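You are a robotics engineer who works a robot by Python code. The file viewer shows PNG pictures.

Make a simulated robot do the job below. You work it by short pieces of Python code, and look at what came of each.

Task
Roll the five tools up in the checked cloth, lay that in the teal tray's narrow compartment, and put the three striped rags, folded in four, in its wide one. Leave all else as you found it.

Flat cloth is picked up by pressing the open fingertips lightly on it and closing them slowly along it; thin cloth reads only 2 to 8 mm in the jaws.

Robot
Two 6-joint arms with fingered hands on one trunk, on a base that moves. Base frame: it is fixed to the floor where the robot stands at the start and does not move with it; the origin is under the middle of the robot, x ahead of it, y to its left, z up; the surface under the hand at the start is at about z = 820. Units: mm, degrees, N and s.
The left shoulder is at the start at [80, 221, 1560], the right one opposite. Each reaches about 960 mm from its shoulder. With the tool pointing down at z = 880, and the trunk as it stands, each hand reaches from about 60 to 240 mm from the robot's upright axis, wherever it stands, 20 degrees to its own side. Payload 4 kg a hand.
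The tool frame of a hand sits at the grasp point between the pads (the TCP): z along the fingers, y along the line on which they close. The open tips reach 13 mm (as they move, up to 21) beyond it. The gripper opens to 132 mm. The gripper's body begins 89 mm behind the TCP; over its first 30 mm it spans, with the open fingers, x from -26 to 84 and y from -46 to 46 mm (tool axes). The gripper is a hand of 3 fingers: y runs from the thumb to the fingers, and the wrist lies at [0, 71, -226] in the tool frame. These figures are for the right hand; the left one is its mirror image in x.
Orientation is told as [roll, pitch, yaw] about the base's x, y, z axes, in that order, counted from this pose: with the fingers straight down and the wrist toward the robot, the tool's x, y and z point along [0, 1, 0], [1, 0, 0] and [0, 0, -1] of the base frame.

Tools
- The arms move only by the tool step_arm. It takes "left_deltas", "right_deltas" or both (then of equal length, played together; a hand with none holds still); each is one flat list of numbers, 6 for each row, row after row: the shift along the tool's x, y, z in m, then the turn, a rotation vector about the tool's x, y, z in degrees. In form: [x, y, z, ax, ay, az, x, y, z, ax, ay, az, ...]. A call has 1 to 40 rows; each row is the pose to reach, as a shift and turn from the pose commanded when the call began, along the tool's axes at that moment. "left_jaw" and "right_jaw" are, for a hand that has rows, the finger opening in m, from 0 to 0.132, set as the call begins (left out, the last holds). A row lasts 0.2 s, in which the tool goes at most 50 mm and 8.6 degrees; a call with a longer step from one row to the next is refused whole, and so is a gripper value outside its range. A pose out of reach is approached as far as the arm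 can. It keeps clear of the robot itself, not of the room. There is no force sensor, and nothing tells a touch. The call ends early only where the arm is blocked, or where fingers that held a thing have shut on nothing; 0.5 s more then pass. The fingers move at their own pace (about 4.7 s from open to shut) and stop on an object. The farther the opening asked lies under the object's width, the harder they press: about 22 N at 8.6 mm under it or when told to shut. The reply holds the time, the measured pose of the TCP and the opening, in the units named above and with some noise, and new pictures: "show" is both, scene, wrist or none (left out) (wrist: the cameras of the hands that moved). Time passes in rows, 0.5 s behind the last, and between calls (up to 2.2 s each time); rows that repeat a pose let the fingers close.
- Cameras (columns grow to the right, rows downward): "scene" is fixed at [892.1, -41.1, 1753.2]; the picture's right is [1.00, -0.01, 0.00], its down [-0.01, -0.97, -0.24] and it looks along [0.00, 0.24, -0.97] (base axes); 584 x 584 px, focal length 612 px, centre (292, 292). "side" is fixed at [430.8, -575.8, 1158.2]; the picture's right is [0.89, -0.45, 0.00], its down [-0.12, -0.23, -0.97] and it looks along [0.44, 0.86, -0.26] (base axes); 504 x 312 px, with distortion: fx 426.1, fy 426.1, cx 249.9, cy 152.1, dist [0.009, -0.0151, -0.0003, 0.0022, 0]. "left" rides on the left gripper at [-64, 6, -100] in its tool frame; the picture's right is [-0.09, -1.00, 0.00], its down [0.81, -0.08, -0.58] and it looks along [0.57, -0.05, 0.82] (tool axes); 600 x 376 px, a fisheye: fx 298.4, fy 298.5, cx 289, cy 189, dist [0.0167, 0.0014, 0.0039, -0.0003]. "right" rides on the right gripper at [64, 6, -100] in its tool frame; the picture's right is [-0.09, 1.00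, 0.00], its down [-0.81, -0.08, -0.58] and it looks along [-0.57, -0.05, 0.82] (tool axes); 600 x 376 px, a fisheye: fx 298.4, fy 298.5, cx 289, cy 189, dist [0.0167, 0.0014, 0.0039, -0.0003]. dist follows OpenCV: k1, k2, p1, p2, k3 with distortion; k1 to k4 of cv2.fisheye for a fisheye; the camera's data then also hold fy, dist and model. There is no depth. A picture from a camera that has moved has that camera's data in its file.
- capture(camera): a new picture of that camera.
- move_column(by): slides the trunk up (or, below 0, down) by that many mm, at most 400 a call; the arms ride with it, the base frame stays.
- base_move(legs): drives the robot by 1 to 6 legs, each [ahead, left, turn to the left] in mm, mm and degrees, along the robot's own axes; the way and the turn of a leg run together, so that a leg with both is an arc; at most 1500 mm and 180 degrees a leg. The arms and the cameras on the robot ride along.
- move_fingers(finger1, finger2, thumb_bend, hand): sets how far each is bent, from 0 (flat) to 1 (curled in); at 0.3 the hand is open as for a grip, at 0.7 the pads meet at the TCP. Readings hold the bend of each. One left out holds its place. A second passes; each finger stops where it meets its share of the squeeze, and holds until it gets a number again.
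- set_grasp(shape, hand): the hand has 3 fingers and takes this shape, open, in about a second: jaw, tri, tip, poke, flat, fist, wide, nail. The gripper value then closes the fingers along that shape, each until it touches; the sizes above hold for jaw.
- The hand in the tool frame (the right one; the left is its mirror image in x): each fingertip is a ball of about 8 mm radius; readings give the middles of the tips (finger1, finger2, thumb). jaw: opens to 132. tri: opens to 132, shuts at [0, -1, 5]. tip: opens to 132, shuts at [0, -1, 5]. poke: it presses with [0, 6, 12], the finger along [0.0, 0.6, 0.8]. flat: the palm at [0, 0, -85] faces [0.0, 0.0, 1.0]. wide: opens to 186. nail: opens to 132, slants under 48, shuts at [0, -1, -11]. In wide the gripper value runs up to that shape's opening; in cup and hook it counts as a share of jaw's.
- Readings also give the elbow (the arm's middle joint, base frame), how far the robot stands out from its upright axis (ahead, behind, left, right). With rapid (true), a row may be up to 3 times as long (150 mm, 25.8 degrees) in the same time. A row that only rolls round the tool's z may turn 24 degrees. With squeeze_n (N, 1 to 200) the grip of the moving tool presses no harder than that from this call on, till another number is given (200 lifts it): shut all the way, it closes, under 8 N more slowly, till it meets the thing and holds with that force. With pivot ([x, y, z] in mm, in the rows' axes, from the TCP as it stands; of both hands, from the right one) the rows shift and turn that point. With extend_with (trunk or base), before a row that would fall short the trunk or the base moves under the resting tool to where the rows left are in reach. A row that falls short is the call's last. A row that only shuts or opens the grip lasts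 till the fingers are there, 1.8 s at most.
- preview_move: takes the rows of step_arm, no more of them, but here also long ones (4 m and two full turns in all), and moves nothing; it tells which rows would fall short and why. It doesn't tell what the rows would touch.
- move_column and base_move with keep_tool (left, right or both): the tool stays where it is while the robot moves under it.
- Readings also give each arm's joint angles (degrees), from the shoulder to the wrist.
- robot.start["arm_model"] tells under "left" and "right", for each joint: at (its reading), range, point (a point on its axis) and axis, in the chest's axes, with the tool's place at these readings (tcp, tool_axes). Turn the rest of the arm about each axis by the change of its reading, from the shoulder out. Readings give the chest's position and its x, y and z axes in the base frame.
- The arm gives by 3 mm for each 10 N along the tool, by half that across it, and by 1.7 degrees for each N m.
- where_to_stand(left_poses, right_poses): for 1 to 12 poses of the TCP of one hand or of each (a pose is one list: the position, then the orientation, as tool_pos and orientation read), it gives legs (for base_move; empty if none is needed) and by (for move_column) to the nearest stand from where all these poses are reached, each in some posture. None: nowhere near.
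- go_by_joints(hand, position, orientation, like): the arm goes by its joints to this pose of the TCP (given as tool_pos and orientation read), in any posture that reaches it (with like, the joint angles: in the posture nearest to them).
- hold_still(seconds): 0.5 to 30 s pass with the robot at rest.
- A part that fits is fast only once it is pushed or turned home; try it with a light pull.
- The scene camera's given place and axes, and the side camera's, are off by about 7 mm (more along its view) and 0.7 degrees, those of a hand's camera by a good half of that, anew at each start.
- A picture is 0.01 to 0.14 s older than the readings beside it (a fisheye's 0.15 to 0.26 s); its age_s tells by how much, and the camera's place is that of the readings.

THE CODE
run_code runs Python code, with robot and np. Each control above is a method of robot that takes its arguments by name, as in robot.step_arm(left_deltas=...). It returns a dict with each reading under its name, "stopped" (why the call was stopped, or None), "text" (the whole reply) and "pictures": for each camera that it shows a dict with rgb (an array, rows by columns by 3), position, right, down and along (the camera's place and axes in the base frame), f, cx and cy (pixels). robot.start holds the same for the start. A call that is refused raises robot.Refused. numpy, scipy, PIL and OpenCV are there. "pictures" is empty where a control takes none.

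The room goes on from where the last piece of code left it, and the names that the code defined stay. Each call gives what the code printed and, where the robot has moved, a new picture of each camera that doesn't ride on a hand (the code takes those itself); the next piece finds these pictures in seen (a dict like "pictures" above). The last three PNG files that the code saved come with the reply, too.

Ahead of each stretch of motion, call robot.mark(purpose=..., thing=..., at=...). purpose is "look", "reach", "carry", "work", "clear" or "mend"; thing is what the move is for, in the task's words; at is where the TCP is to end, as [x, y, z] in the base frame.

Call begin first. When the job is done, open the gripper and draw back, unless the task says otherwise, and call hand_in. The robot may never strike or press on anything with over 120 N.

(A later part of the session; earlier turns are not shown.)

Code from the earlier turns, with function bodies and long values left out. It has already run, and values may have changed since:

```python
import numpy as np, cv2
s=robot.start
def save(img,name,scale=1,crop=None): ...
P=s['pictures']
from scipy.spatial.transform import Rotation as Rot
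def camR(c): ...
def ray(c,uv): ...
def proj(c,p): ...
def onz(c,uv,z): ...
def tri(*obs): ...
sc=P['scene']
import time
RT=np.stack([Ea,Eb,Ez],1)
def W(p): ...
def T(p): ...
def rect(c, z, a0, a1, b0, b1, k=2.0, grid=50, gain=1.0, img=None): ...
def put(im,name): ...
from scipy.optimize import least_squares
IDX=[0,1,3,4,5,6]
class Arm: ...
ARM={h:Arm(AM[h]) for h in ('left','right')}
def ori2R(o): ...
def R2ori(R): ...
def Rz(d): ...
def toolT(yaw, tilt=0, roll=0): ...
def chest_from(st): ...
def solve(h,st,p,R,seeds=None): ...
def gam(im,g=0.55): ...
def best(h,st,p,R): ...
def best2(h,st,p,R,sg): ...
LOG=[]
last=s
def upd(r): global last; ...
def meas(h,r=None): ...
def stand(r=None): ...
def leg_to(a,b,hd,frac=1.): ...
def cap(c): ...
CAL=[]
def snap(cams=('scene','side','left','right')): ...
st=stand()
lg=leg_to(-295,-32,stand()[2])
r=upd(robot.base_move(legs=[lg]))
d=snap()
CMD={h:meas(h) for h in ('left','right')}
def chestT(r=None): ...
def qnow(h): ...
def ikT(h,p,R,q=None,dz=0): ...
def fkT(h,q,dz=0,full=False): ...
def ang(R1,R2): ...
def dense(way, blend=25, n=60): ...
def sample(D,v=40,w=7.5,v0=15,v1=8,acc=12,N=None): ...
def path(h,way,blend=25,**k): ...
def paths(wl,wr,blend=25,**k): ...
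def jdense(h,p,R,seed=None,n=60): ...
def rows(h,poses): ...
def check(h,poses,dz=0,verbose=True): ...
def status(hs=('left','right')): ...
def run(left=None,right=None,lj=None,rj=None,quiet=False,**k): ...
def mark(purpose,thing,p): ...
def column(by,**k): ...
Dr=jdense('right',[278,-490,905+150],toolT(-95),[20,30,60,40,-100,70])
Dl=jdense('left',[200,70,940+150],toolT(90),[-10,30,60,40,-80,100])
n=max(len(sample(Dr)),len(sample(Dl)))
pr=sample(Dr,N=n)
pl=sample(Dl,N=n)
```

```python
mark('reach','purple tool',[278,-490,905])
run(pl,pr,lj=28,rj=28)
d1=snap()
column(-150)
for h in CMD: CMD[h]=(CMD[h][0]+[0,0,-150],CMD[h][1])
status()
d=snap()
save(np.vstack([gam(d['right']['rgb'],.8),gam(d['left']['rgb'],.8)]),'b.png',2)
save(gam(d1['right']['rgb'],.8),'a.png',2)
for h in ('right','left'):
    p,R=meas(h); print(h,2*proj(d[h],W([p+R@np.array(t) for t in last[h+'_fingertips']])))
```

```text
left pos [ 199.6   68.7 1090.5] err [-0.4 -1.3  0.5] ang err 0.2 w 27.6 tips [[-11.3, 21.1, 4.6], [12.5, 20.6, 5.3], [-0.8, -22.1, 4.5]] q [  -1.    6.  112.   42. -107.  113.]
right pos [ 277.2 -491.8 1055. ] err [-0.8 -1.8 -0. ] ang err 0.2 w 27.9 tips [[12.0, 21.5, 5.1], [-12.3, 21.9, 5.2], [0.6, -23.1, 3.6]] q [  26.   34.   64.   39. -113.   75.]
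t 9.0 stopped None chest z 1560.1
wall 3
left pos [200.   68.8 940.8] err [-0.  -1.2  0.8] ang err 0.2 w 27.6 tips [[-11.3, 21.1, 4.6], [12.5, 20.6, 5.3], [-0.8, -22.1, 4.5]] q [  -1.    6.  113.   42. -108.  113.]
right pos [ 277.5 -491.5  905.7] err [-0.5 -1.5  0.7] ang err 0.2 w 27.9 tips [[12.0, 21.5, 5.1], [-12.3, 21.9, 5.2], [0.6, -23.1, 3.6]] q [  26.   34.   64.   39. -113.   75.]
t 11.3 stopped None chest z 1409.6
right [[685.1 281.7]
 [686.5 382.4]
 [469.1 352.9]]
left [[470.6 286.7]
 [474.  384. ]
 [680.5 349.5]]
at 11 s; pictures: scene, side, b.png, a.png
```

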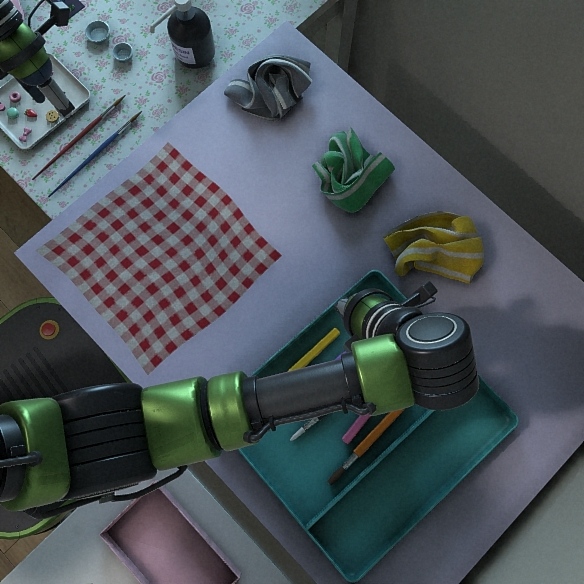

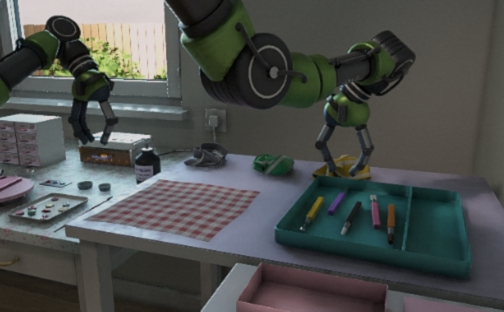

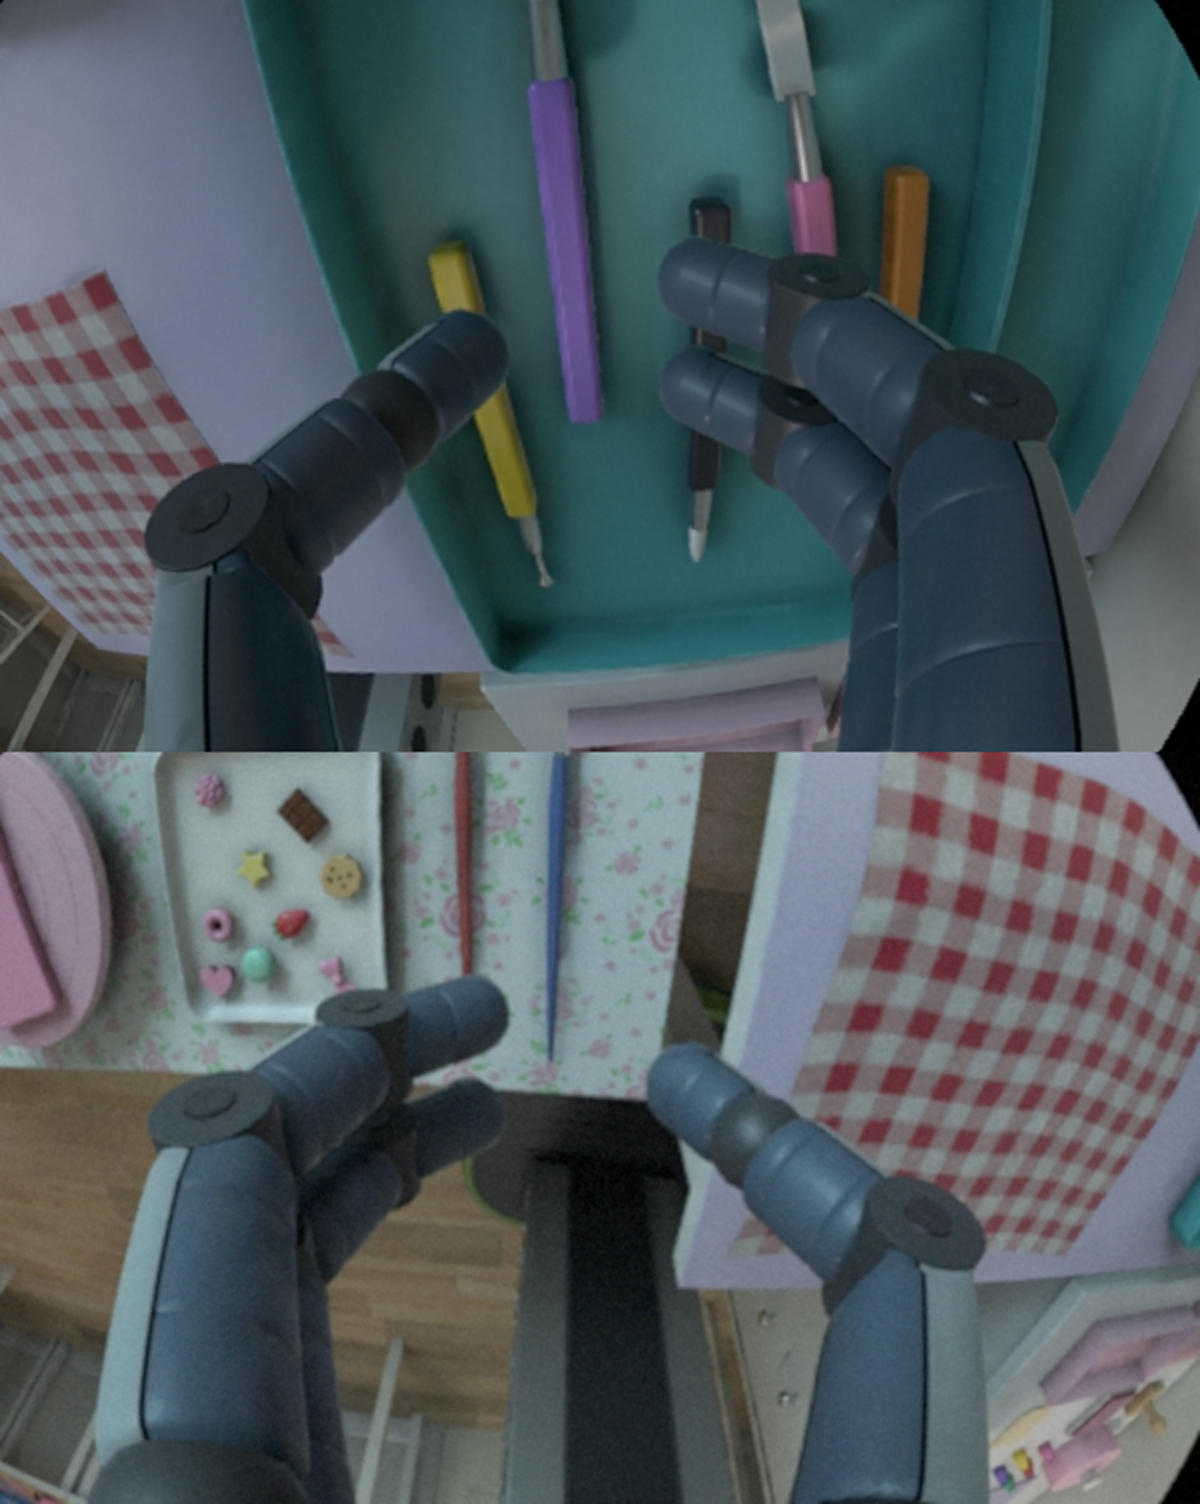

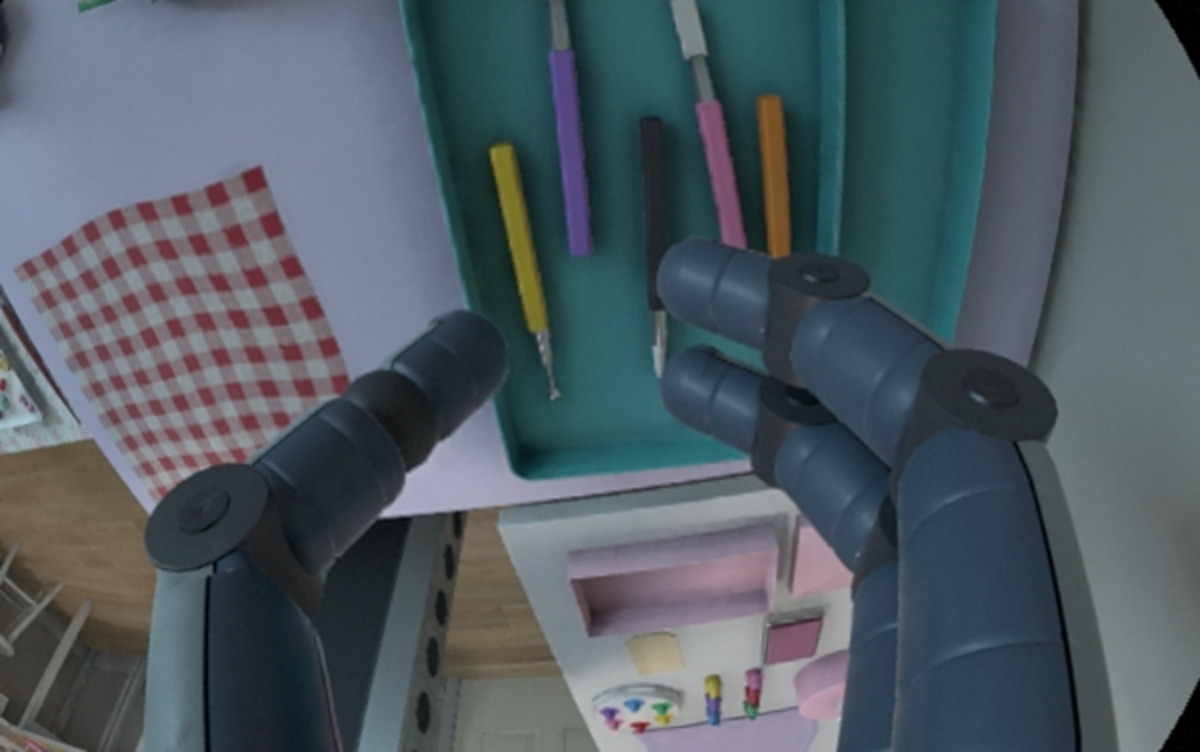

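```python
from scipy import ndimage as ndi
def reds(c,z=817,k=2.):
    a0,a1,b0,b1=0,330,-330,0
    im=rect(c,z,a0,a1,b0,b1,k,grid=0).astype(float)
    im=cv2.GaussianBlur(im,(0,0),2)
    rr=im[...,0]/(im[...,1]+8)
    m=(rr>1.9)&(im[...,0]>25)
    m=ndi.binary_opening(m,iterations=3)
    lab,n=ndi.label(m); out=[]
    for i in range(1,n+1):
        ys,xs=np.nonzero(lab==i)
        if 130*k*k<len(ys)<330*k*k and np.ptp(ys)<21*k and np.ptp(xs)<21*k and np.ptp(ys)>11*k and np.ptp(xs)>11*k:
            out.append([a1-(ys.mean()+.5)/k,b1-(xs.mean()+.5)/k,z])
    return np.array(out).reshape(-1,3)
CAL0={**P,'state':{k:v for k,v in s.items() if k!='pictures'}}
views=[('scene',CAL0),('side',CAL[3]),('left',CAL0),('right',CAL[0]),('right',CAL[1]),('right',CAL[2]),('right',CAL[3]),('left',CAL[2]),('left',CAL[3])]
ref=reds(sc); print(len(ref))
OBS=[]
ims=[]
for cn,dd in views:
    pts=reds(dd[cn]); 
    if len(pts)==0: print(cn,0); continue
    D_=np.linalg.norm(pts[:,None]-ref[None],axis=2); j=D_.argmin(1); ok=D_.min(1)<14
    print(cn,len(pts),ok.sum(),(pts-ref[j])[ok].mean(0),(pts-ref[j])[ok].std(0))
    for p,jj in zip(pts[ok],j[ok]): OBS.append((cn,dd,jj,proj(dd[cn],W(p))))
    ims.append(rect(dd[cn],817,0,330,-330,0,1.2,gain=1.3))
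while len(ims)<9: ims.append(ims[0]*0)
put(np.vstack([np.hstack(ims[i*3:i*3+3]) for i in range(3)]),'a.png')
save(gam(CAL[3]['right']['rgb'],.7),'b.png',6,(190,100,410,250))
save(gam(CAL[3]['left']['rgb'],.7),'c.png',6,(190,100,410,250))
```

```text
69
scene 69 69 [0. 0. 0.] [0. 0. 0.]
side 0
left 6 6 [ -4.  -11.5   0. ] [0.2 0.4 0. ]
right 42 40 [-6.2 -3.9  0. ] [3.3 2.4 0. ]
right 38 23 [-8.3  0.1  0. ] [6.7 2.9 0. ]
right 0
right 0
left 0
left 0
at 11 s; pictures: a.png, b.png, c.png
```

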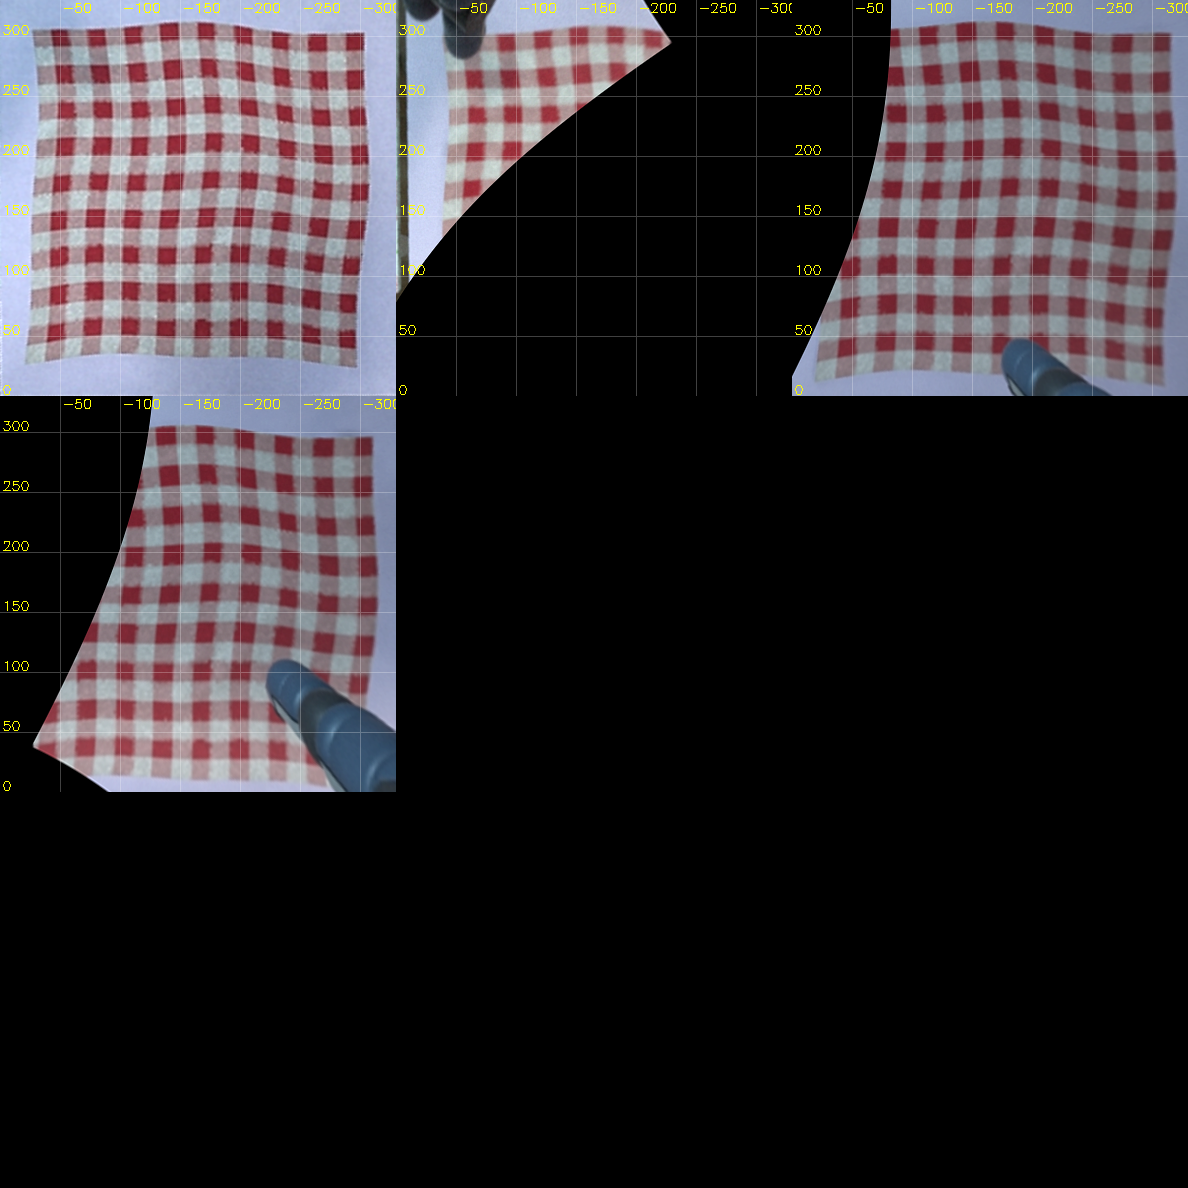

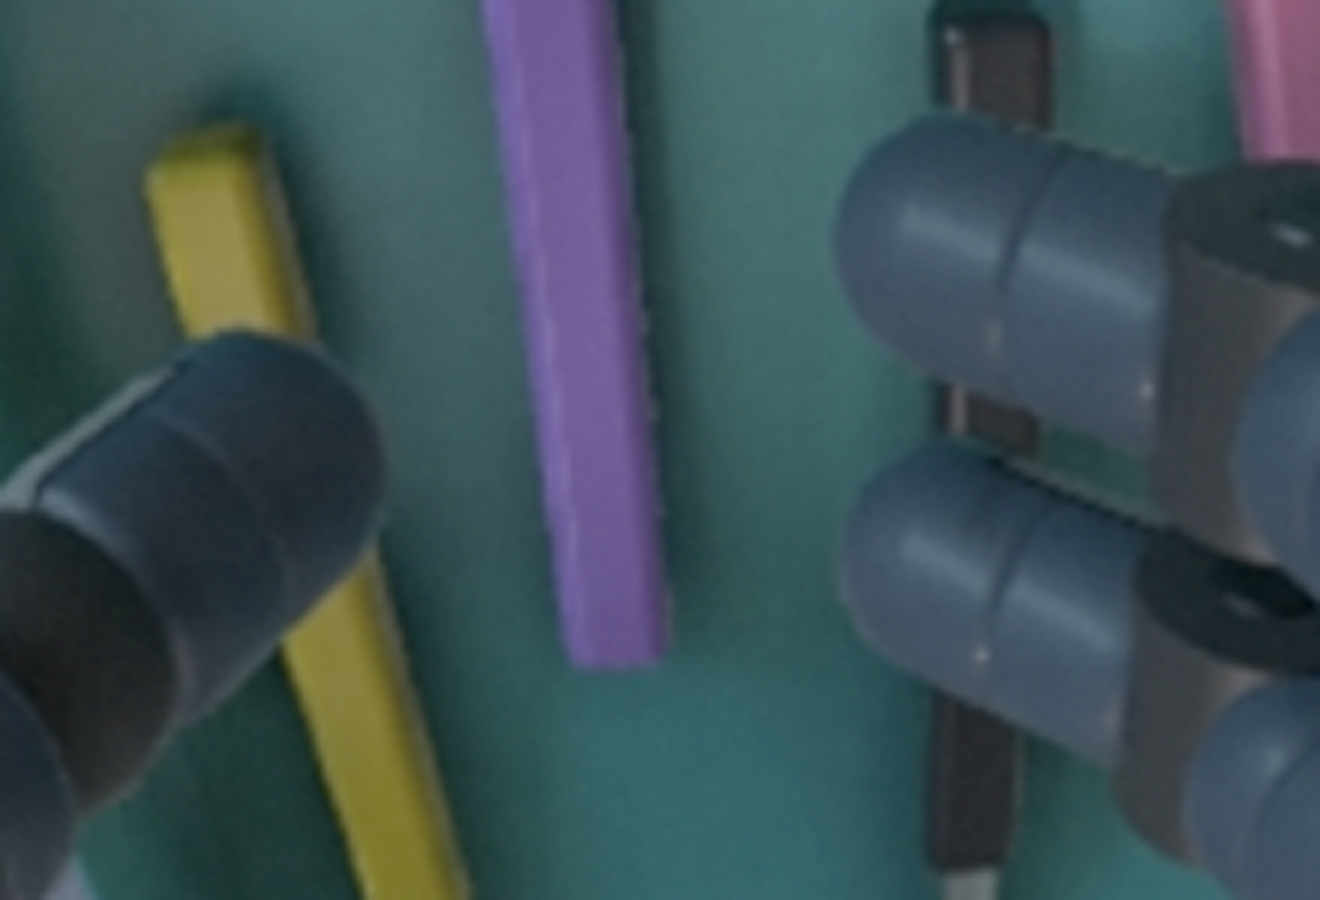

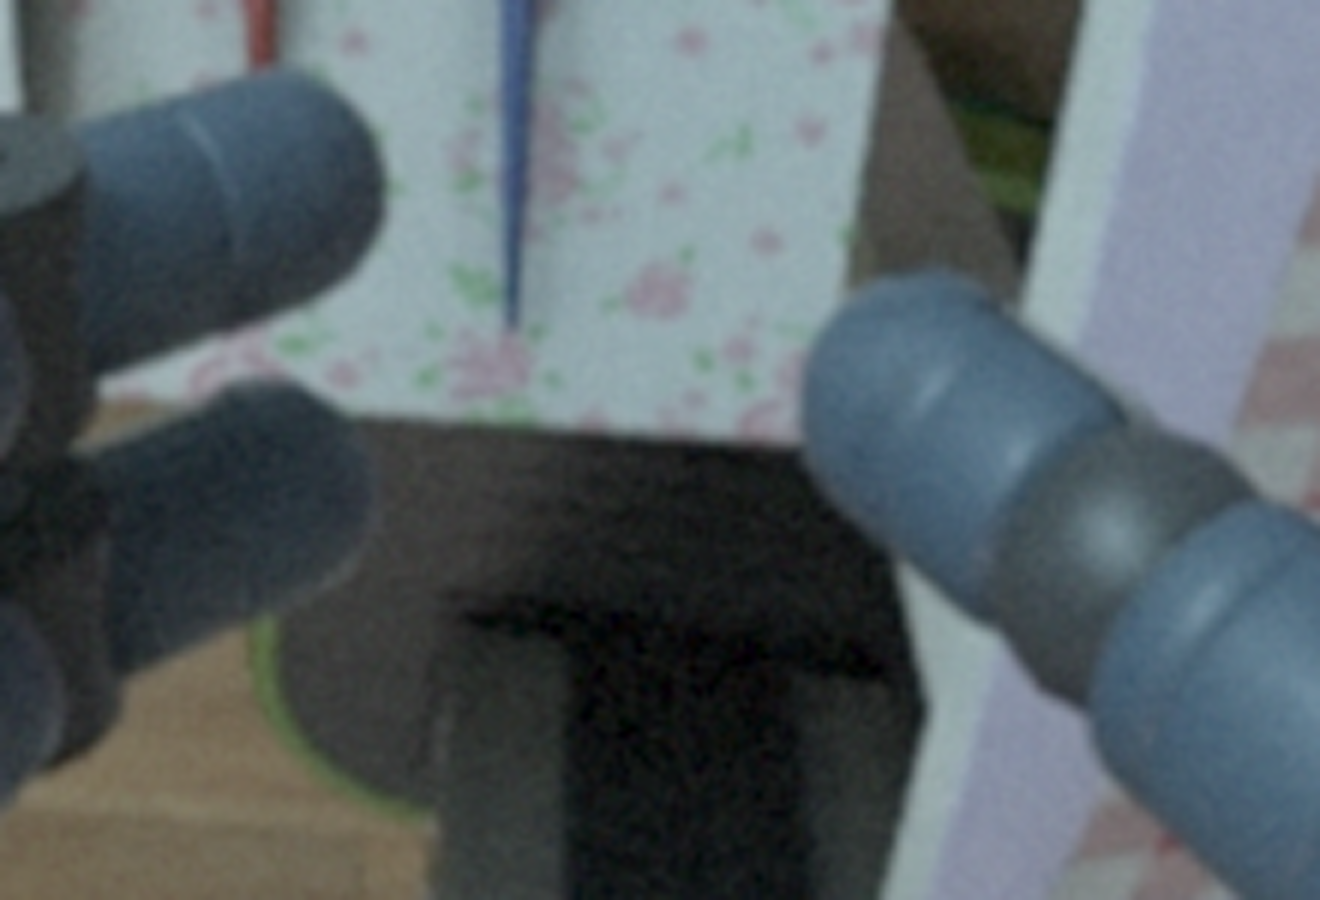

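```python
def crop(im,c,r=30,k=6,g=.7):
    x,y=int(round(c[0])),int(round(c[1]))
    p=cv2.copyMakeBorder(im,r,r,r,r,cv2.BORDER_CONSTANT)[y:y+2*r,x:x+2*r]
    o=cv2.resize(gam(p,g),None,fx=k,fy=k,interpolation=cv2.INTER_CUBIC)
    cv2.putText(o,'%d,%d'%(x,y),(3,14),0,.5,(255,255,0),1)
    cv2.drawMarker(o,(r*k,r*k),(255,0,0),cv2.MARKER_CROSS,14,1)
    return o
a=[crop(CAL[0]['right']['rgb'],c) for c in ((475,133),(462,181),(119,187))]
b=[crop(CAL[0]['left']['rgb'],c) for c in ((112,127),(123,173),(452,176))]
c_=[crop(CAL[3]['side']['rgb'],proj(CAL[3]['side'],W(meas(h)[0])),g=.6) for h in ('left','right')]+[crop(CAL[3]['scene']['rgb'],proj(CAL[3]['scene'],W(meas('left')[0])),g=.6)]
put(np.vstack([np.hstack(a),np.hstack(b),np.hstack(c_)]),'a.png')
for cn,h in (('side','left'),('side','right'),('scene','left')):
    p,R=meas(h); print(cn,h,proj(CAL[3][cn],W([p+R@np.array(t) for t in last[h+'_fingertips']])))
save(gam(CAL[3]['side']['rgb'],.6),'b.png',8,(290,60,420,200))
```

```text
side left [[ 92.5 136.1]
 [ 85.8 138.6]
 [104.8 138.4]]
side right [[355.5 166.4]
 [353.4 169.6]
 [333.2 164.5]]
scene left [[ 53.7  93. ]
 [ 41.7 103.5]
 [ 66.6 116.1]]
at 11 s; pictures: a.png, b.png
```

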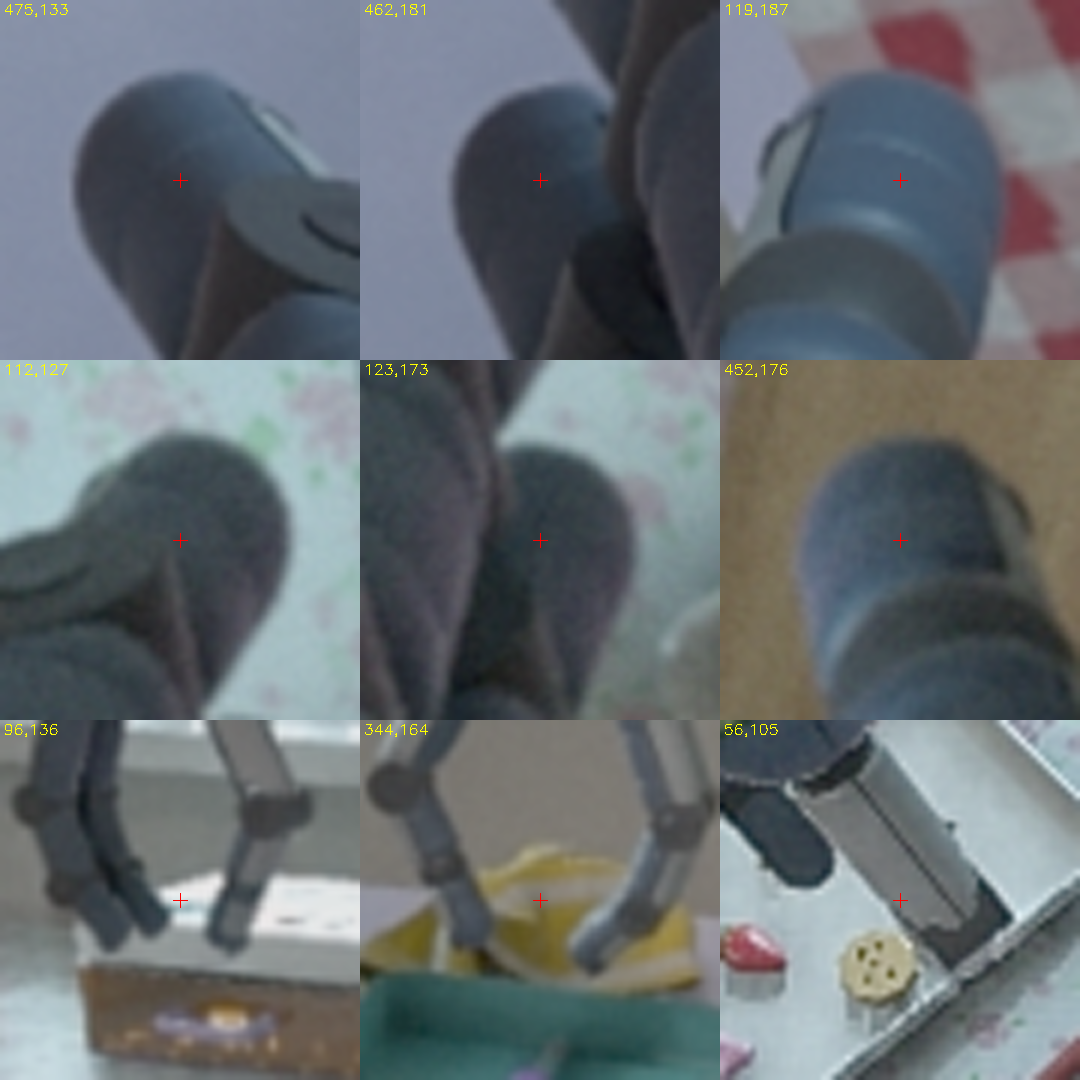

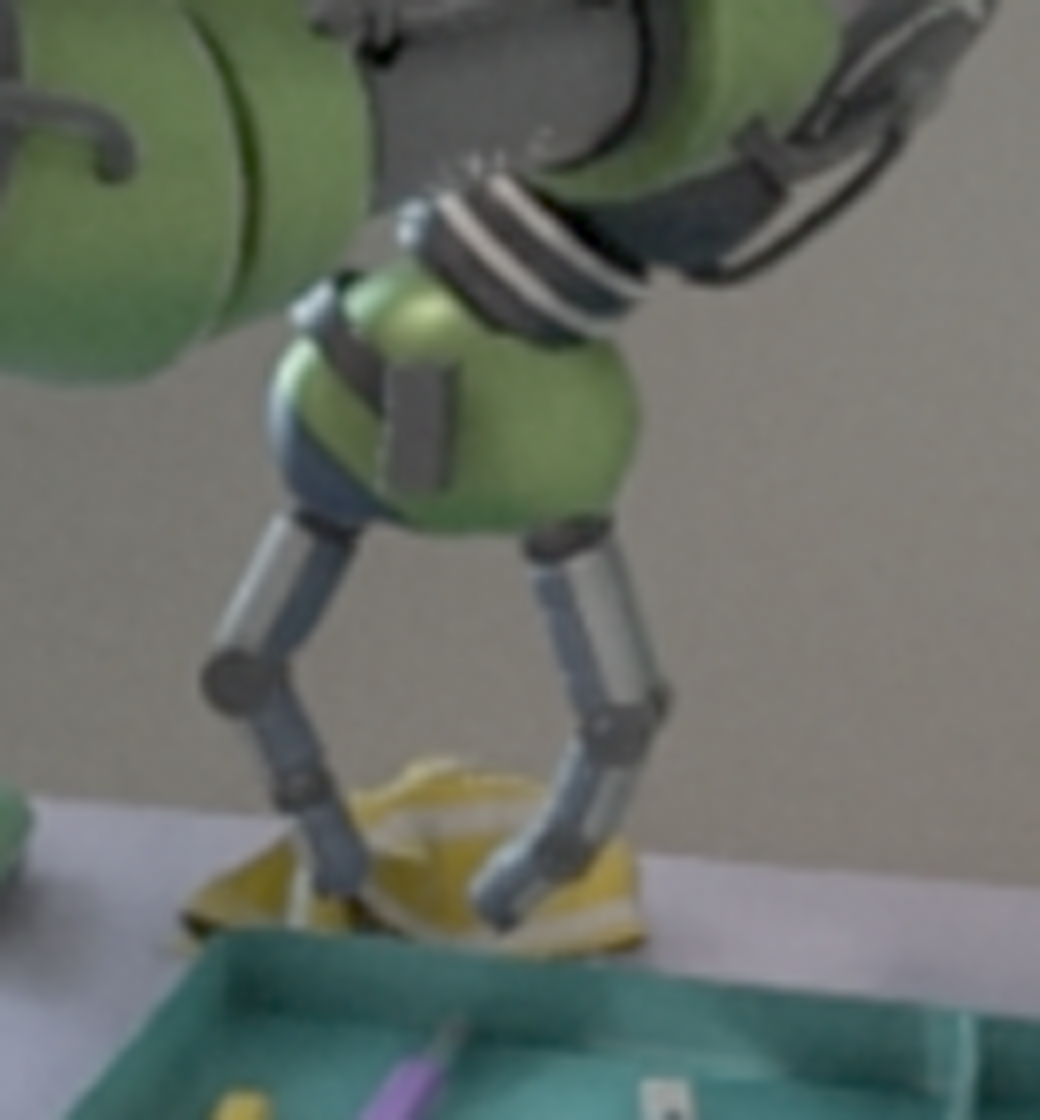

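```python
CORR={k:np.zeros(6) for k in ('scene','side','left','right')}
def fix(c,cn,x=None):
    x=CORR[cn] if x is None else x
    R=camR(c); u,_,vt=np.linalg.svd(R); R=u@vt
    Rn=Rot.from_rotvec(np.radians(x[3:])).as_matrix()@R
    o=dict(c); o['position']=np.array(c['position'])+R.T@x[:3]; o['right'],o['down'],o['along']=Rn
    return o
def reds(c,z=817,k=2.):
    a0,a1,b0,b1=0,330,-330,0
    im=rect(c,z,a0,a1,b0,b1,k,grid=0).astype(float)
    im=cv2.GaussianBlur(im,(0,0),2)
    rr=np.log((im[...,0]+5)/(im[...,1]+5))
    mx=ndi.maximum_filter(rr,size=int(36*k))
    m=(rr>0.6*mx)&(mx>0.22)&(im[...,0]>15)
    m=ndi.binary_opening(m,iterations=4)
    lab,n=ndi.label(m); out=[]
    for i in range(1,n+1):
        ys,xs=np.nonzero(lab==i)
        if 140*k*k<len(ys)<350*k*k and np.ptp(ys)<21*k and np.ptp(xs)<21*k and np.ptp(ys)>12*k and np.ptp(xs)>12*k:
            out.append([a1-(ys.mean()+.5)/k,b1-(xs.mean()+.5)/k,z])
    return np.array(out).reshape(-1,3)
ref=reds(sc); refuv=proj(sc,W(ref))
def tipW(dd,h,i):
    st=dd['state']; return np.array(st[h+'_tool_pos'])+ori2R(st[h+'_orientation'])@np.array(st[h+'_fingertips'][i])
def tipC(dd,h,i):  # tip from the hand camera's own nominal pose (no reading noise)
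    return tipW(dd,h,i)
TIPS=[('right',CAL[3],'right',0,(350.2,140.8)),('right',CAL[3],'right',1,(348.7,193.3)),('right',CAL[3],'right',2,(233,177)),
('left',CAL[3],'left',0,(235,131.2)),('left',CAL[3],'left',1,(235,181.7)),('left',CAL[3],'left',2,(344,165.8)),
('right',CAL[0],'right',0,(475.5,133)),('right',CAL[0],'right',1,(463.5,181.5)),('right',CAL[0],'right',2,(117.7,187.3)),
('left',CAL[0],'left',0,(112.5,126.8)),('left',CAL[0],'left',1,(123.3,172.7)),('left',CAL[0],'left',2,(452.5,176.5)),
('side',CAL[3],'left',0,(91,139)),('side',CAL[3],'left',1,(84.5,141.2)),('side',CAL[3],'left',2,(104,141.3)),('side',CAL[3],'right',1,(352,172.5)),('side',CAL[3],'right',2,(332.3,168.5)),
('scene',CAL[3],'left',1,(39.5,98))]
MAN={'ball':[('scene',CAL0,(513/2,810/2)),('side',CAL0,(200+511/5,120+544/5)),('right',CAL[3],(546/2,581/2)),('right',CAL[2],(555/2,395/2))],
'white':[('scene',CAL0,(582/2,880/2)),('side',CAL0,(200+711/5,120+573/5)),('right',CAL[3],(696/2,559/2)),('right',CAL[1],(440/2,685/2)),('right',CAL[0],(541/2,707/2))],
'c3':[('scene',CAL0,(564/2,511/2)),('side',CAL0,(650/2.5,479/2.5)),('right',CAL[3],(105/2,271/2)),('right',CAL[2],(261/2,166/2)),('right',CAL[1],(676/2,424/2)),('right',CAL[0],(809/2,478/2))],
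'c2':[('scene',CAL0,(297/2,749/2)),('side',CAL0,(522/2.5,603/2.5)),('right',CAL[3],(354/2,657/2)),('right',CAL[0],(304/2,529/2))],
'c1':[('scene',CAL0,(73/2,499/2)),('side',CAL0,(213/2.5,549/2.5)),('right',CAL[0],(73/2,38/2)),('left',CAL[3],(728/2,(1254-752)/2))],
'c4':[('scene',CAL0,(338/2,284/2)),('right',CAL[2],(13/2,270/2))],
'tnl':[('scene',CAL0,(29/2,505/2)),('side',CAL0,(164/2.5,562/2.5)),('left',CAL[3],(690/2,(1287-752)/2))],
'dres':[('scene',CAL0,(312/2,868/2)),('side',CAL0,(200+183/5,120+716/5)),('right',CAL[3],(481/2,677/2)),('right',CAL[2],(499/2,510/2)),('right',CAL[0],(303/2,579/2))],
'divf':[('scene',CAL0,(946/2,746/2)),('side',CAL0,(200+1056/5,120+335/5))],
'divn':[('scene',CAL0,(614/2,1056/2)),('side',CAL0,(200+1018/5,120+652/5))],
}
names=list(MAN); cams=list(CORR)
zc=817.
for it in range(4):
    OBS=[]
    for cn,dd in views[1:]:
        c=fix(dd[cn],cn); pts=reds(c,zc)
        if len(pts)==0: continue
        rf=np.array([T(onz(fix(sc,'scene'),uv,zc)) for uv in refuv])
        D_=np.linalg.norm(pts[:,None]-rf[None],axis=2); j=D_.argmin(1); ok=D_.min(1)<(8 if it==0 else 4)
        if it==3: print(cn,len(pts),ok.sum(),(pts-rf[j])[ok].mean(0),(pts-rf[j])[ok].std(0))
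        if it>0 and ok.sum()>1: OBS.append((cn,dd,j[ok],proj(c,W(pts[ok]))))
    x0=np.r_[np.concatenate([CORR[c] for c in cams]),zc,np.concatenate([tri(*[(fix(dd[cn],cn),uv) for cn,dd,uv in MAN[n]])[0] for n in names])]
    def res(x):
        C={c:x[6*i:6*i+6] for i,c in enumerate(cams)}; z=x[24]; Pm=x[25:].reshape(-1,3); r=[]
        for c in cams:
            sg=np.array([5,5,8,.7,.7,.7]) if c in('scene','side') else np.array([3,3,5,.4,.4,.4])
            r.append(C[c]/sg)
        for cn,dd,h,i,uv in TIPS: r.append((proj(fix(dd[cn],cn,C[cn]),tipW(dd,h,i))-uv)/(1.5 if cn in('left','right') else 1))
        for n,p in zip(names,Pm):
            for cn,dd,uv in MAN[n]: r.append((proj(fix(dd[cn],cn,C[cn]),p)-uv)/1.)
            if n in('c1','c2','c3','c4'): r.append([(p[2]-z)/.5])
        cs=fix(sc,'scene',C['scene']); dr=np.c_[(refuv-[cs['cx'],cs['cy']])/cs['f'],np.ones(len(refuv))]@camR(cs)
        G=cs['position']+dr*((z-cs['position'][2])/dr[:,2])[:,None]
        for cn,dd,j,uv in OBS: r.append(((proj(fix(dd[cn],cn,C[cn]),G[j])-uv)/2.5).ravel())
        return np.concatenate(r)
    o=least_squares(res,x0,loss='soft_l1'); x=o.x
    for i,c in enumerate(cams): CORR[c]=x[6*i:6*i+6]
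    zc=x[24]; print(it,o.cost,zc,{c:CORR[c].round(2).tolist() for c in cams})
print('sd z',np.sqrt(np.linalg.inv(o.jac.T@o.jac)[24,24]))
for n,p in zip(names,x[25:].reshape(-1,3)): print(n,T(p),[ (proj(fix(dd[cn],cn),p)-uv).round(1).tolist() for cn,dd,uv in MAN[n]])
for cn,dd,h,i,uv in TIPS: print(cn,h,i,proj(fix(dd[cn],cn),tipW(dd,h,i))-uv)
```

```text
0 40.20467531732584 822.2564612857218 {'scene': [-0.68, -0.5, 16.11, 0.21, 0.17, 0.18], 'side': [-0.6, 0.84, -1.58, -0.43, -0.2, 0.03], 'left': [0.09, 2.97, 3.88, 0.7, 0.14, -0.33], 'right': [-1.68, -0.03, 10.42, -0.02, -0.48, 0.04]}
1 53.261260148241696 821.9150491721604 {'scene': [-2.17, 0.58, 15.05, 0.13, 0.09, 0.19], 'side': [-0.64, 1.25, -1.84, -0.46, -0.19, 0.04], 'left': [0.4, 4.15, 3.0, 0.17, 0.16, -0.52], 'right': [-1.34, 0.08, 10.73, -0.07, -0.43, 0.07]}
2 67.19250241886363 822.2810609836604 {'scene': [-3.96, 1.08, 16.04, 0.09, 0.02, 0.2], 'side': [-0.81, 1.11, -1.2, -0.45, -0.19, 0.02], 'left': [0.5, 4.12, 2.96, 0.21, 0.2, -0.57], 'right': [-1.01, 0.02, 11.09, -0.02, -0.34, 0.09]}
side 58 45 [-0.3 -0.4  0. ] [0.8 0.5 0. ]
left 6 6 [1. 1. 0.] [0.4 0.3 0. ]
right 42 40 [ 0.4 -0.6  0. ] [0.2 0.2 0. ]
right 41 36 [-2.6  1.9  0. ] [0.5 0.5 0. ]
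right 21 20 [-0.3  0.4  0. ] [0.3 0.3 0. ]
right 16 3 [ 2.1 -3.1  0. ] [0.5 0.3 0. ]
left 3 3 [-1.5 -0.8  0. ] [0.3 0.3 0. ]
left 21 21 [-0.1 -0.1  0. ] [0.6 0.5 0. ]
3 75.83841307548312 823.036794073025 {'scene': [-3.63, -0.1, 15.9, 0.16, 0.08, 0.15], 'side': [-1.42, 0.43, -1.06, -0.43, -0.21, -0.01], 'left': [0.62, 4.1, 2.68, 0.25, 0.24, -0.64], 'right': [-0.9, -0.33, 11.51, 0.14, -0.29, 0.07]}
sd z 0.7744322584200655
ball [ 108.5 -445.1  831.4] [[0.3, 0.6], [0.3, 0.5], [-0.2, 0.9], [-0.5, -1.2]]
white [ 110.8 -515.4  832.1] [[0.6, -0.0], [0.0, -0.5], [0.3, 2.1], [1.1, -2.2], [-0.5, -1.4]]
c3 [ 295.3 -304.9  822.8] [[0.2, 0.5], [0.4, 0.3], [-1.3, 2.9], [0.1, -0.7], [1.4, 0.4], [-0.9, -0.3]]
c2 [  23.3 -298.9  823. ] [[-0.3, 0.6], [0.2, 0.2], [-0.5, 1.2], [1.0, -0.5]]
c1 [ 27.6 -29.  823. ] [[0.5, -0.2], [-1.2, 0.0], [0.4, -0.2], [0.4, 1.2]]
c4 [296.5 -35.3 823.1] [[-0.6, 0.5], [-0.3, -0.9]]
tnl [ -0.5 -10.6 822.3] [[1.2, 0.9], [0.5, -0.5], [-1.9, 0.4]]
dres [ -25.1 -369.3  809.4] [[0.9, -0.8], [0.3, 5.7], [-0.4, -1.1], [-0.2, 2.5], [-0.9, 2.3]]
divf [ 364.6 -630.9  850. ] [[-0.1, -0.1], [0.2, -0.0]]
divn [  44.5 -614.5  850.2] [[0.4, 0.4], [-0.7, 0.0]]
right right 0 [-0.8 -4.8]
right right 1 [ 0.5 -1.7]
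right right 2 [-3.1 -1.7]
left left 0 [-1.8 -0.1]
left left 1 [ 0.6 -0. ]
left left 2 [-3.2 -3.4]
right right 0 [0.5 0.5]
right right 1 [0.8 1.3]
right right 2 [-2.  2.]
left left 0 [2.2 0.6]
left left 1 [1.3 2.4]
left left 2 [0.7 0.2]
side left 0 [0.6 0.2]
side left 1 [0.4 0.4]
side left 2 [-0.1  0.2]
side right 1 [0.4 0.1]
side right 2 [-0.1 -1. ]
scene left 1 [ 1.5 -0.2]
at 11 s; pictures: none, as the robot has not moved
```

```python
def cap(c):
    r=robot.capture(camera=c); o=fix(r['pictures'][c],c); o['raw']=r['pictures'][c]; return o
def snap(cams=('scene','side','left','right')):
    d={c:cap(c) for c in cams}; d['state']=LOG[-1]; SN.append(d); return d
SN=[]
scF=fix(sc,'scene')
ims=[rect(c,836,80,380,-650,-410,2.2,grid=20,gain=g) for c,g in ((scF,1.4),(fix(CAL[3]['right'],'right'),1.8),(fix(CAL[2]['right'],'right'),1.6))]
put(np.hstack(ims),'a.png')
def handle(c,col,z=836,box=(80,380,-650,-410),k=3.):
    im=rect(c,z,*box,k,grid=0); hsv=cv2.cvtColor(cv2.GaussianBlur(im,(0,0),1),cv2.COLOR_RGB2HSV).astype(int)
    H,S,V=hsv[...,0],hsv[...,1],hsv[...,2]
    m={'yellow':(H>18)&(H<36)&(S>120)&(V>45),'orange':(H>5)&(H<18)&(S>140)&(V>50),'purple':(H>122)&(H<146)&(S>95),'pink':(H>150)&(H<172)&(S>70)&(V>55),'black':(V<48)&(S<95)}[col]
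    m=ndi.binary_opening(m,iterations=3); lab,n=ndi.label(m)
    if n==0: return None
    i=np.argmax(ndi.sum(m,lab,range(1,n+1)))+1; ys,xs=np.nonzero(lab==i)
    Pp=np.c_[box[1]-(ys+.5)/k,box[3]-(xs+.5)/k]; mu=Pp.mean(0); u=np.linalg.svd(Pp-mu,full_matrices=False)[2][0]; u*=np.sign(u[0])
    t=(Pp-mu)@u
    return dict(mid=mu.round(1),ang=round(np.degrees(np.arctan2(u[1],u[0])),1),lo=(mu+u*t.min()).round(1),hi=(mu+u*t.max()).round(1),w=round(len(t)/k/k/np.ptp(t),1))
for col in ('purple','yellow','black','pink','orange'):
    for c in (scF,fix(CAL[3]['right'],'right'),fix(CAL[2]['right'],'right')): print(col,handle(c,col,833))
```

```text
purple {'mid': array([ 258.2, -484.8]), 'ang': np.float64(-5.0), 'lo': array([ 202.1, -479.9]), 'hi': array([ 315.3, -489.8]), 'w': np.float64(10.1)}
purple {'mid': array([ 260.1, -485.2]), 'ang': np.float64(-4.8), 'lo': array([ 203.4, -480.4]), 'hi': array([ 316.7, -490. ]), 'w': np.float64(10.9)}
purple {'mid': array([ 258.2, -484.8]), 'ang': np.float64(-4.9), 'lo': array([ 202. , -479.9]), 'hi': array([ 314.7, -489.7]), 'w': np.float64(10.6)}
yellow {'mid': array([ 215.4, -448.1]), 'ang': np.float64(-1.6), 'lo': array([ 158.9, -446.5]), 'hi': array([ 272.5, -449.7]), 'w': np.float64(11.1)}
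yellow {'mid': array([ 188.2, -447.6]), 'ang': np.float64(-2.7), 'lo': array([ 158. , -446.2]), 'hi': array([ 221. , -449.2]), 'w': np.float64(11.6)}
yellow {'mid': array([ 215.1, -447.3]), 'ang': np.float64(-1.6), 'lo': array([ 157.1, -445.7]), 'hi': array([ 272.3, -448.9]), 'w': np.float64(12.6)}
black {'mid': array([ 216.1, -524.6]), 'ang': np.float64(-5.0), 'lo': array([ 160.5, -519.8]), 'hi': array([ 271.3, -529.4]), 'w': np.float64(8.5)}
black {'mid': array([ 358.5, -543.7]), 'ang': np.float64(87.1), 'lo': array([ 353. , -650.7]), 'hi': array([ 365.4, -409.5]), 'w': np.float64(40.5)}
black {'mid': array([ 358. , -546.5]), 'ang': np.float64(86.1), 'lo': array([ 350.9, -651.3]), 'hi': array([ 367.4, -409.4]), 'w': np.float64(40.9)}
pink {'mid': array([ 220.9, -565. ]), 'ang': np.float64(5.9), 'lo': array([ 164.2, -570.8]), 'hi': array([ 278.1, -559.1]), 'w': np.float64(11.4)}
pink {'mid': array([ 266.9, -560.3]), 'ang': np.float64(9.5), 'lo': array([ 253.2, -562.6]), 'hi': array([ 279.3, -558.2]), 'w': np.float64(11.1)}
pink {'mid': array([ 235.1, -563.3]), 'ang': np.float64(6.2), 'lo': array([ 192.1, -568. ]), 'hi': array([ 276.5, -558.8]), 'w': np.float64(11.5)}
orange {'mid': array([ 218.9, -593.8]), 'ang': np.float64(0.9), 'lo': array([ 163.5, -594.8]), 'hi': array([ 275.9, -592.9]), 'w': np.float64(11.1)}
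orange {'mid': array([ 254.9, -592.8]), 'ang': np.float64(3.5), 'lo': array([ 227.6, -594.5]), 'hi': array([ 279.3, -591.3]), 'w': np.float64(11.8)}
orange {'mid': array([ 229.5, -592.9]), 'ang': np.float64(1.1), 'lo': array([ 183.2, -593.8]), 'hi': array([ 276.6, -592. ]), 'w': np.float64(13.0)}
at 11 s; pictures: a.png
```

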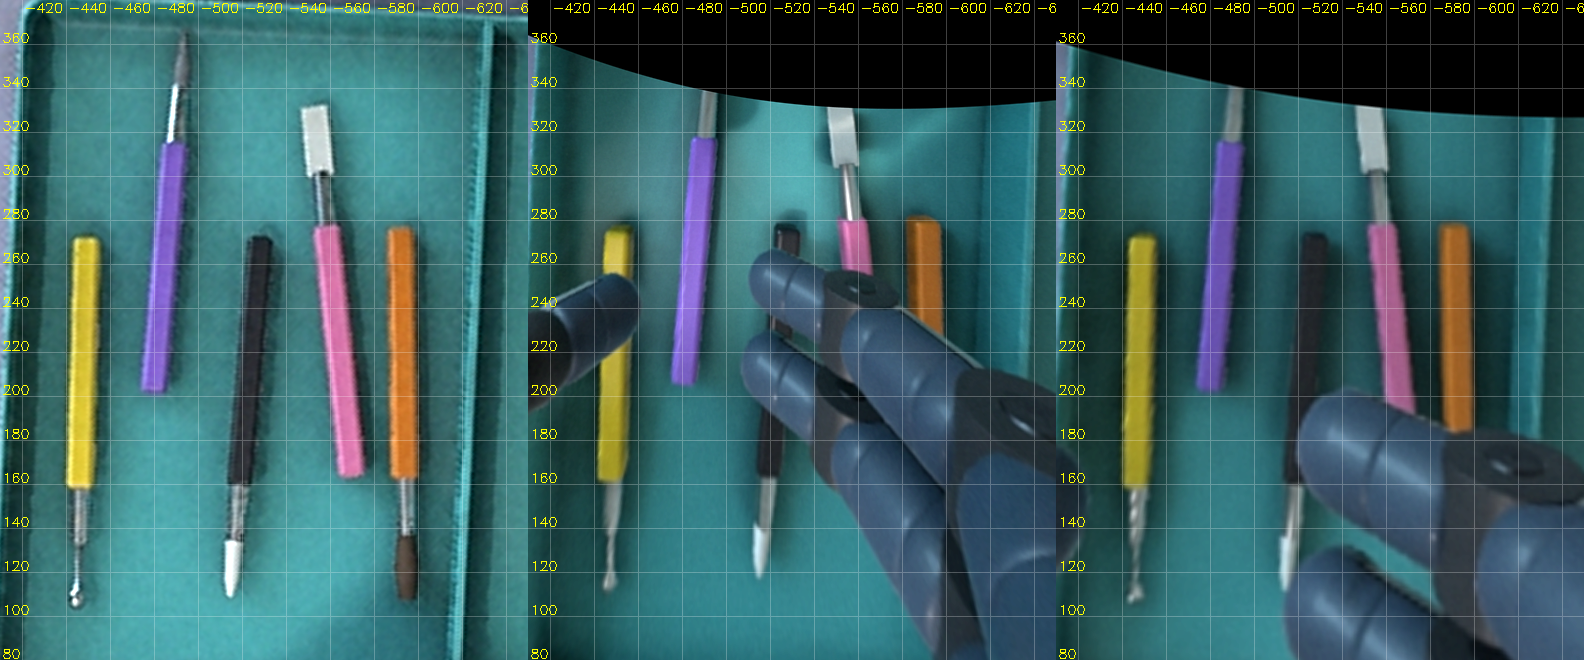

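```python
def sync(hs=('left','right'),k=0.7):
    for h in hs:
        p,R=meas(h); p0,R0=CMD[h]
        CMD[h]=(p0+k*(p-p0),R0@Rot.from_rotvec(k*Rot.from_matrix(R0.T@R).as_rotvec()).as_matrix())
sync(k=1)
g=np.array([280,-486.8,837.7]); Rg=toolT(-95)
mark('reach','purple tool',g)
ps=path('right',[(g+[0,0,25],Rg),(g,Rg)],blend=10,v=25,v1=5,acc=6); check('right',ps)
run(right=ps,rj=22)
d=snap(('right',)); save(gam(d['right']['rgb'],.7),'a.png',4,(140,60,440,300))
p,R=meas('right'); print(4*(proj(d['right'],W([p+R@np.array(t) for t in last['right_fingertips']]))-[140,60]))
print(4*(proj(d['right'],W([[315.3,-489.8,z] for z in (833,835,837)]+[[202,-479.9,z] for z in (833,835,837)]))-[140,60]))
```

```text
right rows 6 min margin 4 err 0.0 q end [  25.   36.   50.   36. -102.   67.] elbow min 50 j6 -111..-102
right pos [ 279.8 -486.8  838.9] err [-0.2  0.   1.2] ang err 0.3 w 20.9 tips [[11.3, 18.6, 6.3], [-12.9, 18.8, 5.5], [-0.4, -20.1, 4.0]] q [  26.   35.   51.   36. -103.   68.]
t 12.9 stopped None chest z 1410.0
wall 1
[[801.1 307.4]
 [803.5 532. ]
 [390.6 465.2]]
[[564.4  55.5]
 [564.   61.3]
 [563.5  67.4]
 [651.6 923.9]
 [652.2 935.8]
 [652.7 947.9]]
at 13 s; pictures: scene, side, a.png
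```

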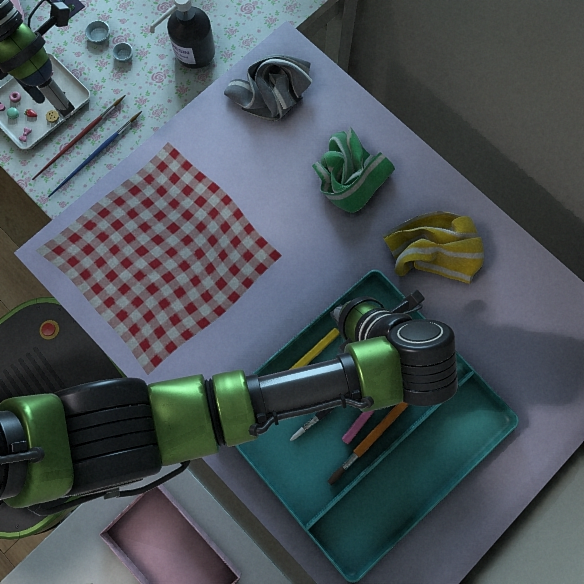

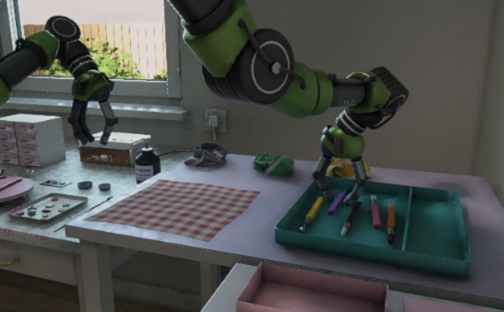

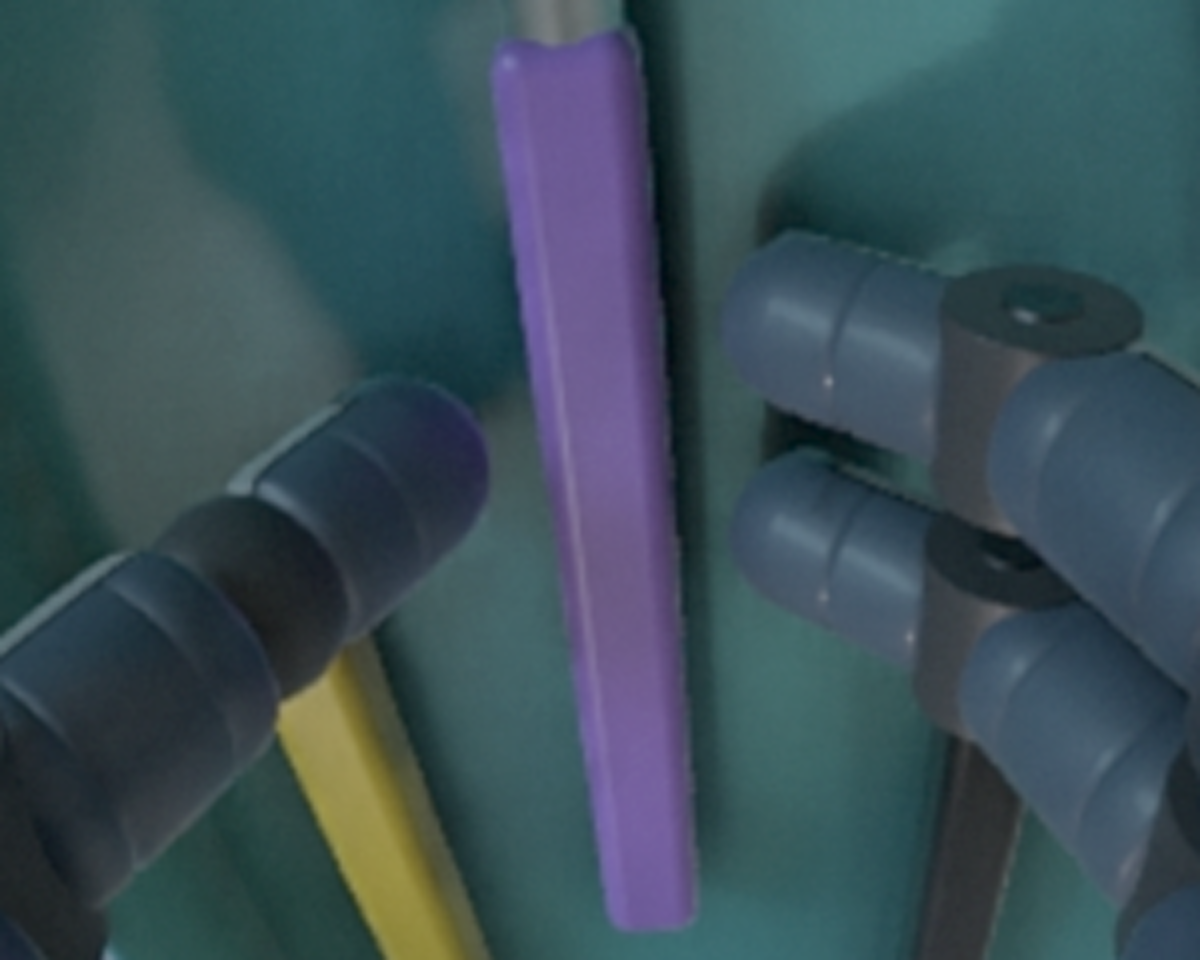

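```python
r=robot.capture(camera='right'); print(r['text'])
g=np.array([280,-486.8,836.8])
run(right=[(g,Rg)],rj=0,squeeze_n=8)
d=snap(('right',)); save(gam(d['right']['rgb'],.7),'a.png',4,(140,60,440,300))
```

```text
taken
right pos [ 280.2 -486.2  838.5] err [0.2 0.6 1.7] ang err 0.3 w 8.1 tips [[12.3, 10.9, 5.1], [-11.6, 11.5, 5.5], [-0.4, -12.7, 3.4]] q [  26.   35.   51.   36. -103.   68.]
t 14.2 stopped None chest z 1409.9
wall 2
at 14 s; pictures: scene, side, a.png
```

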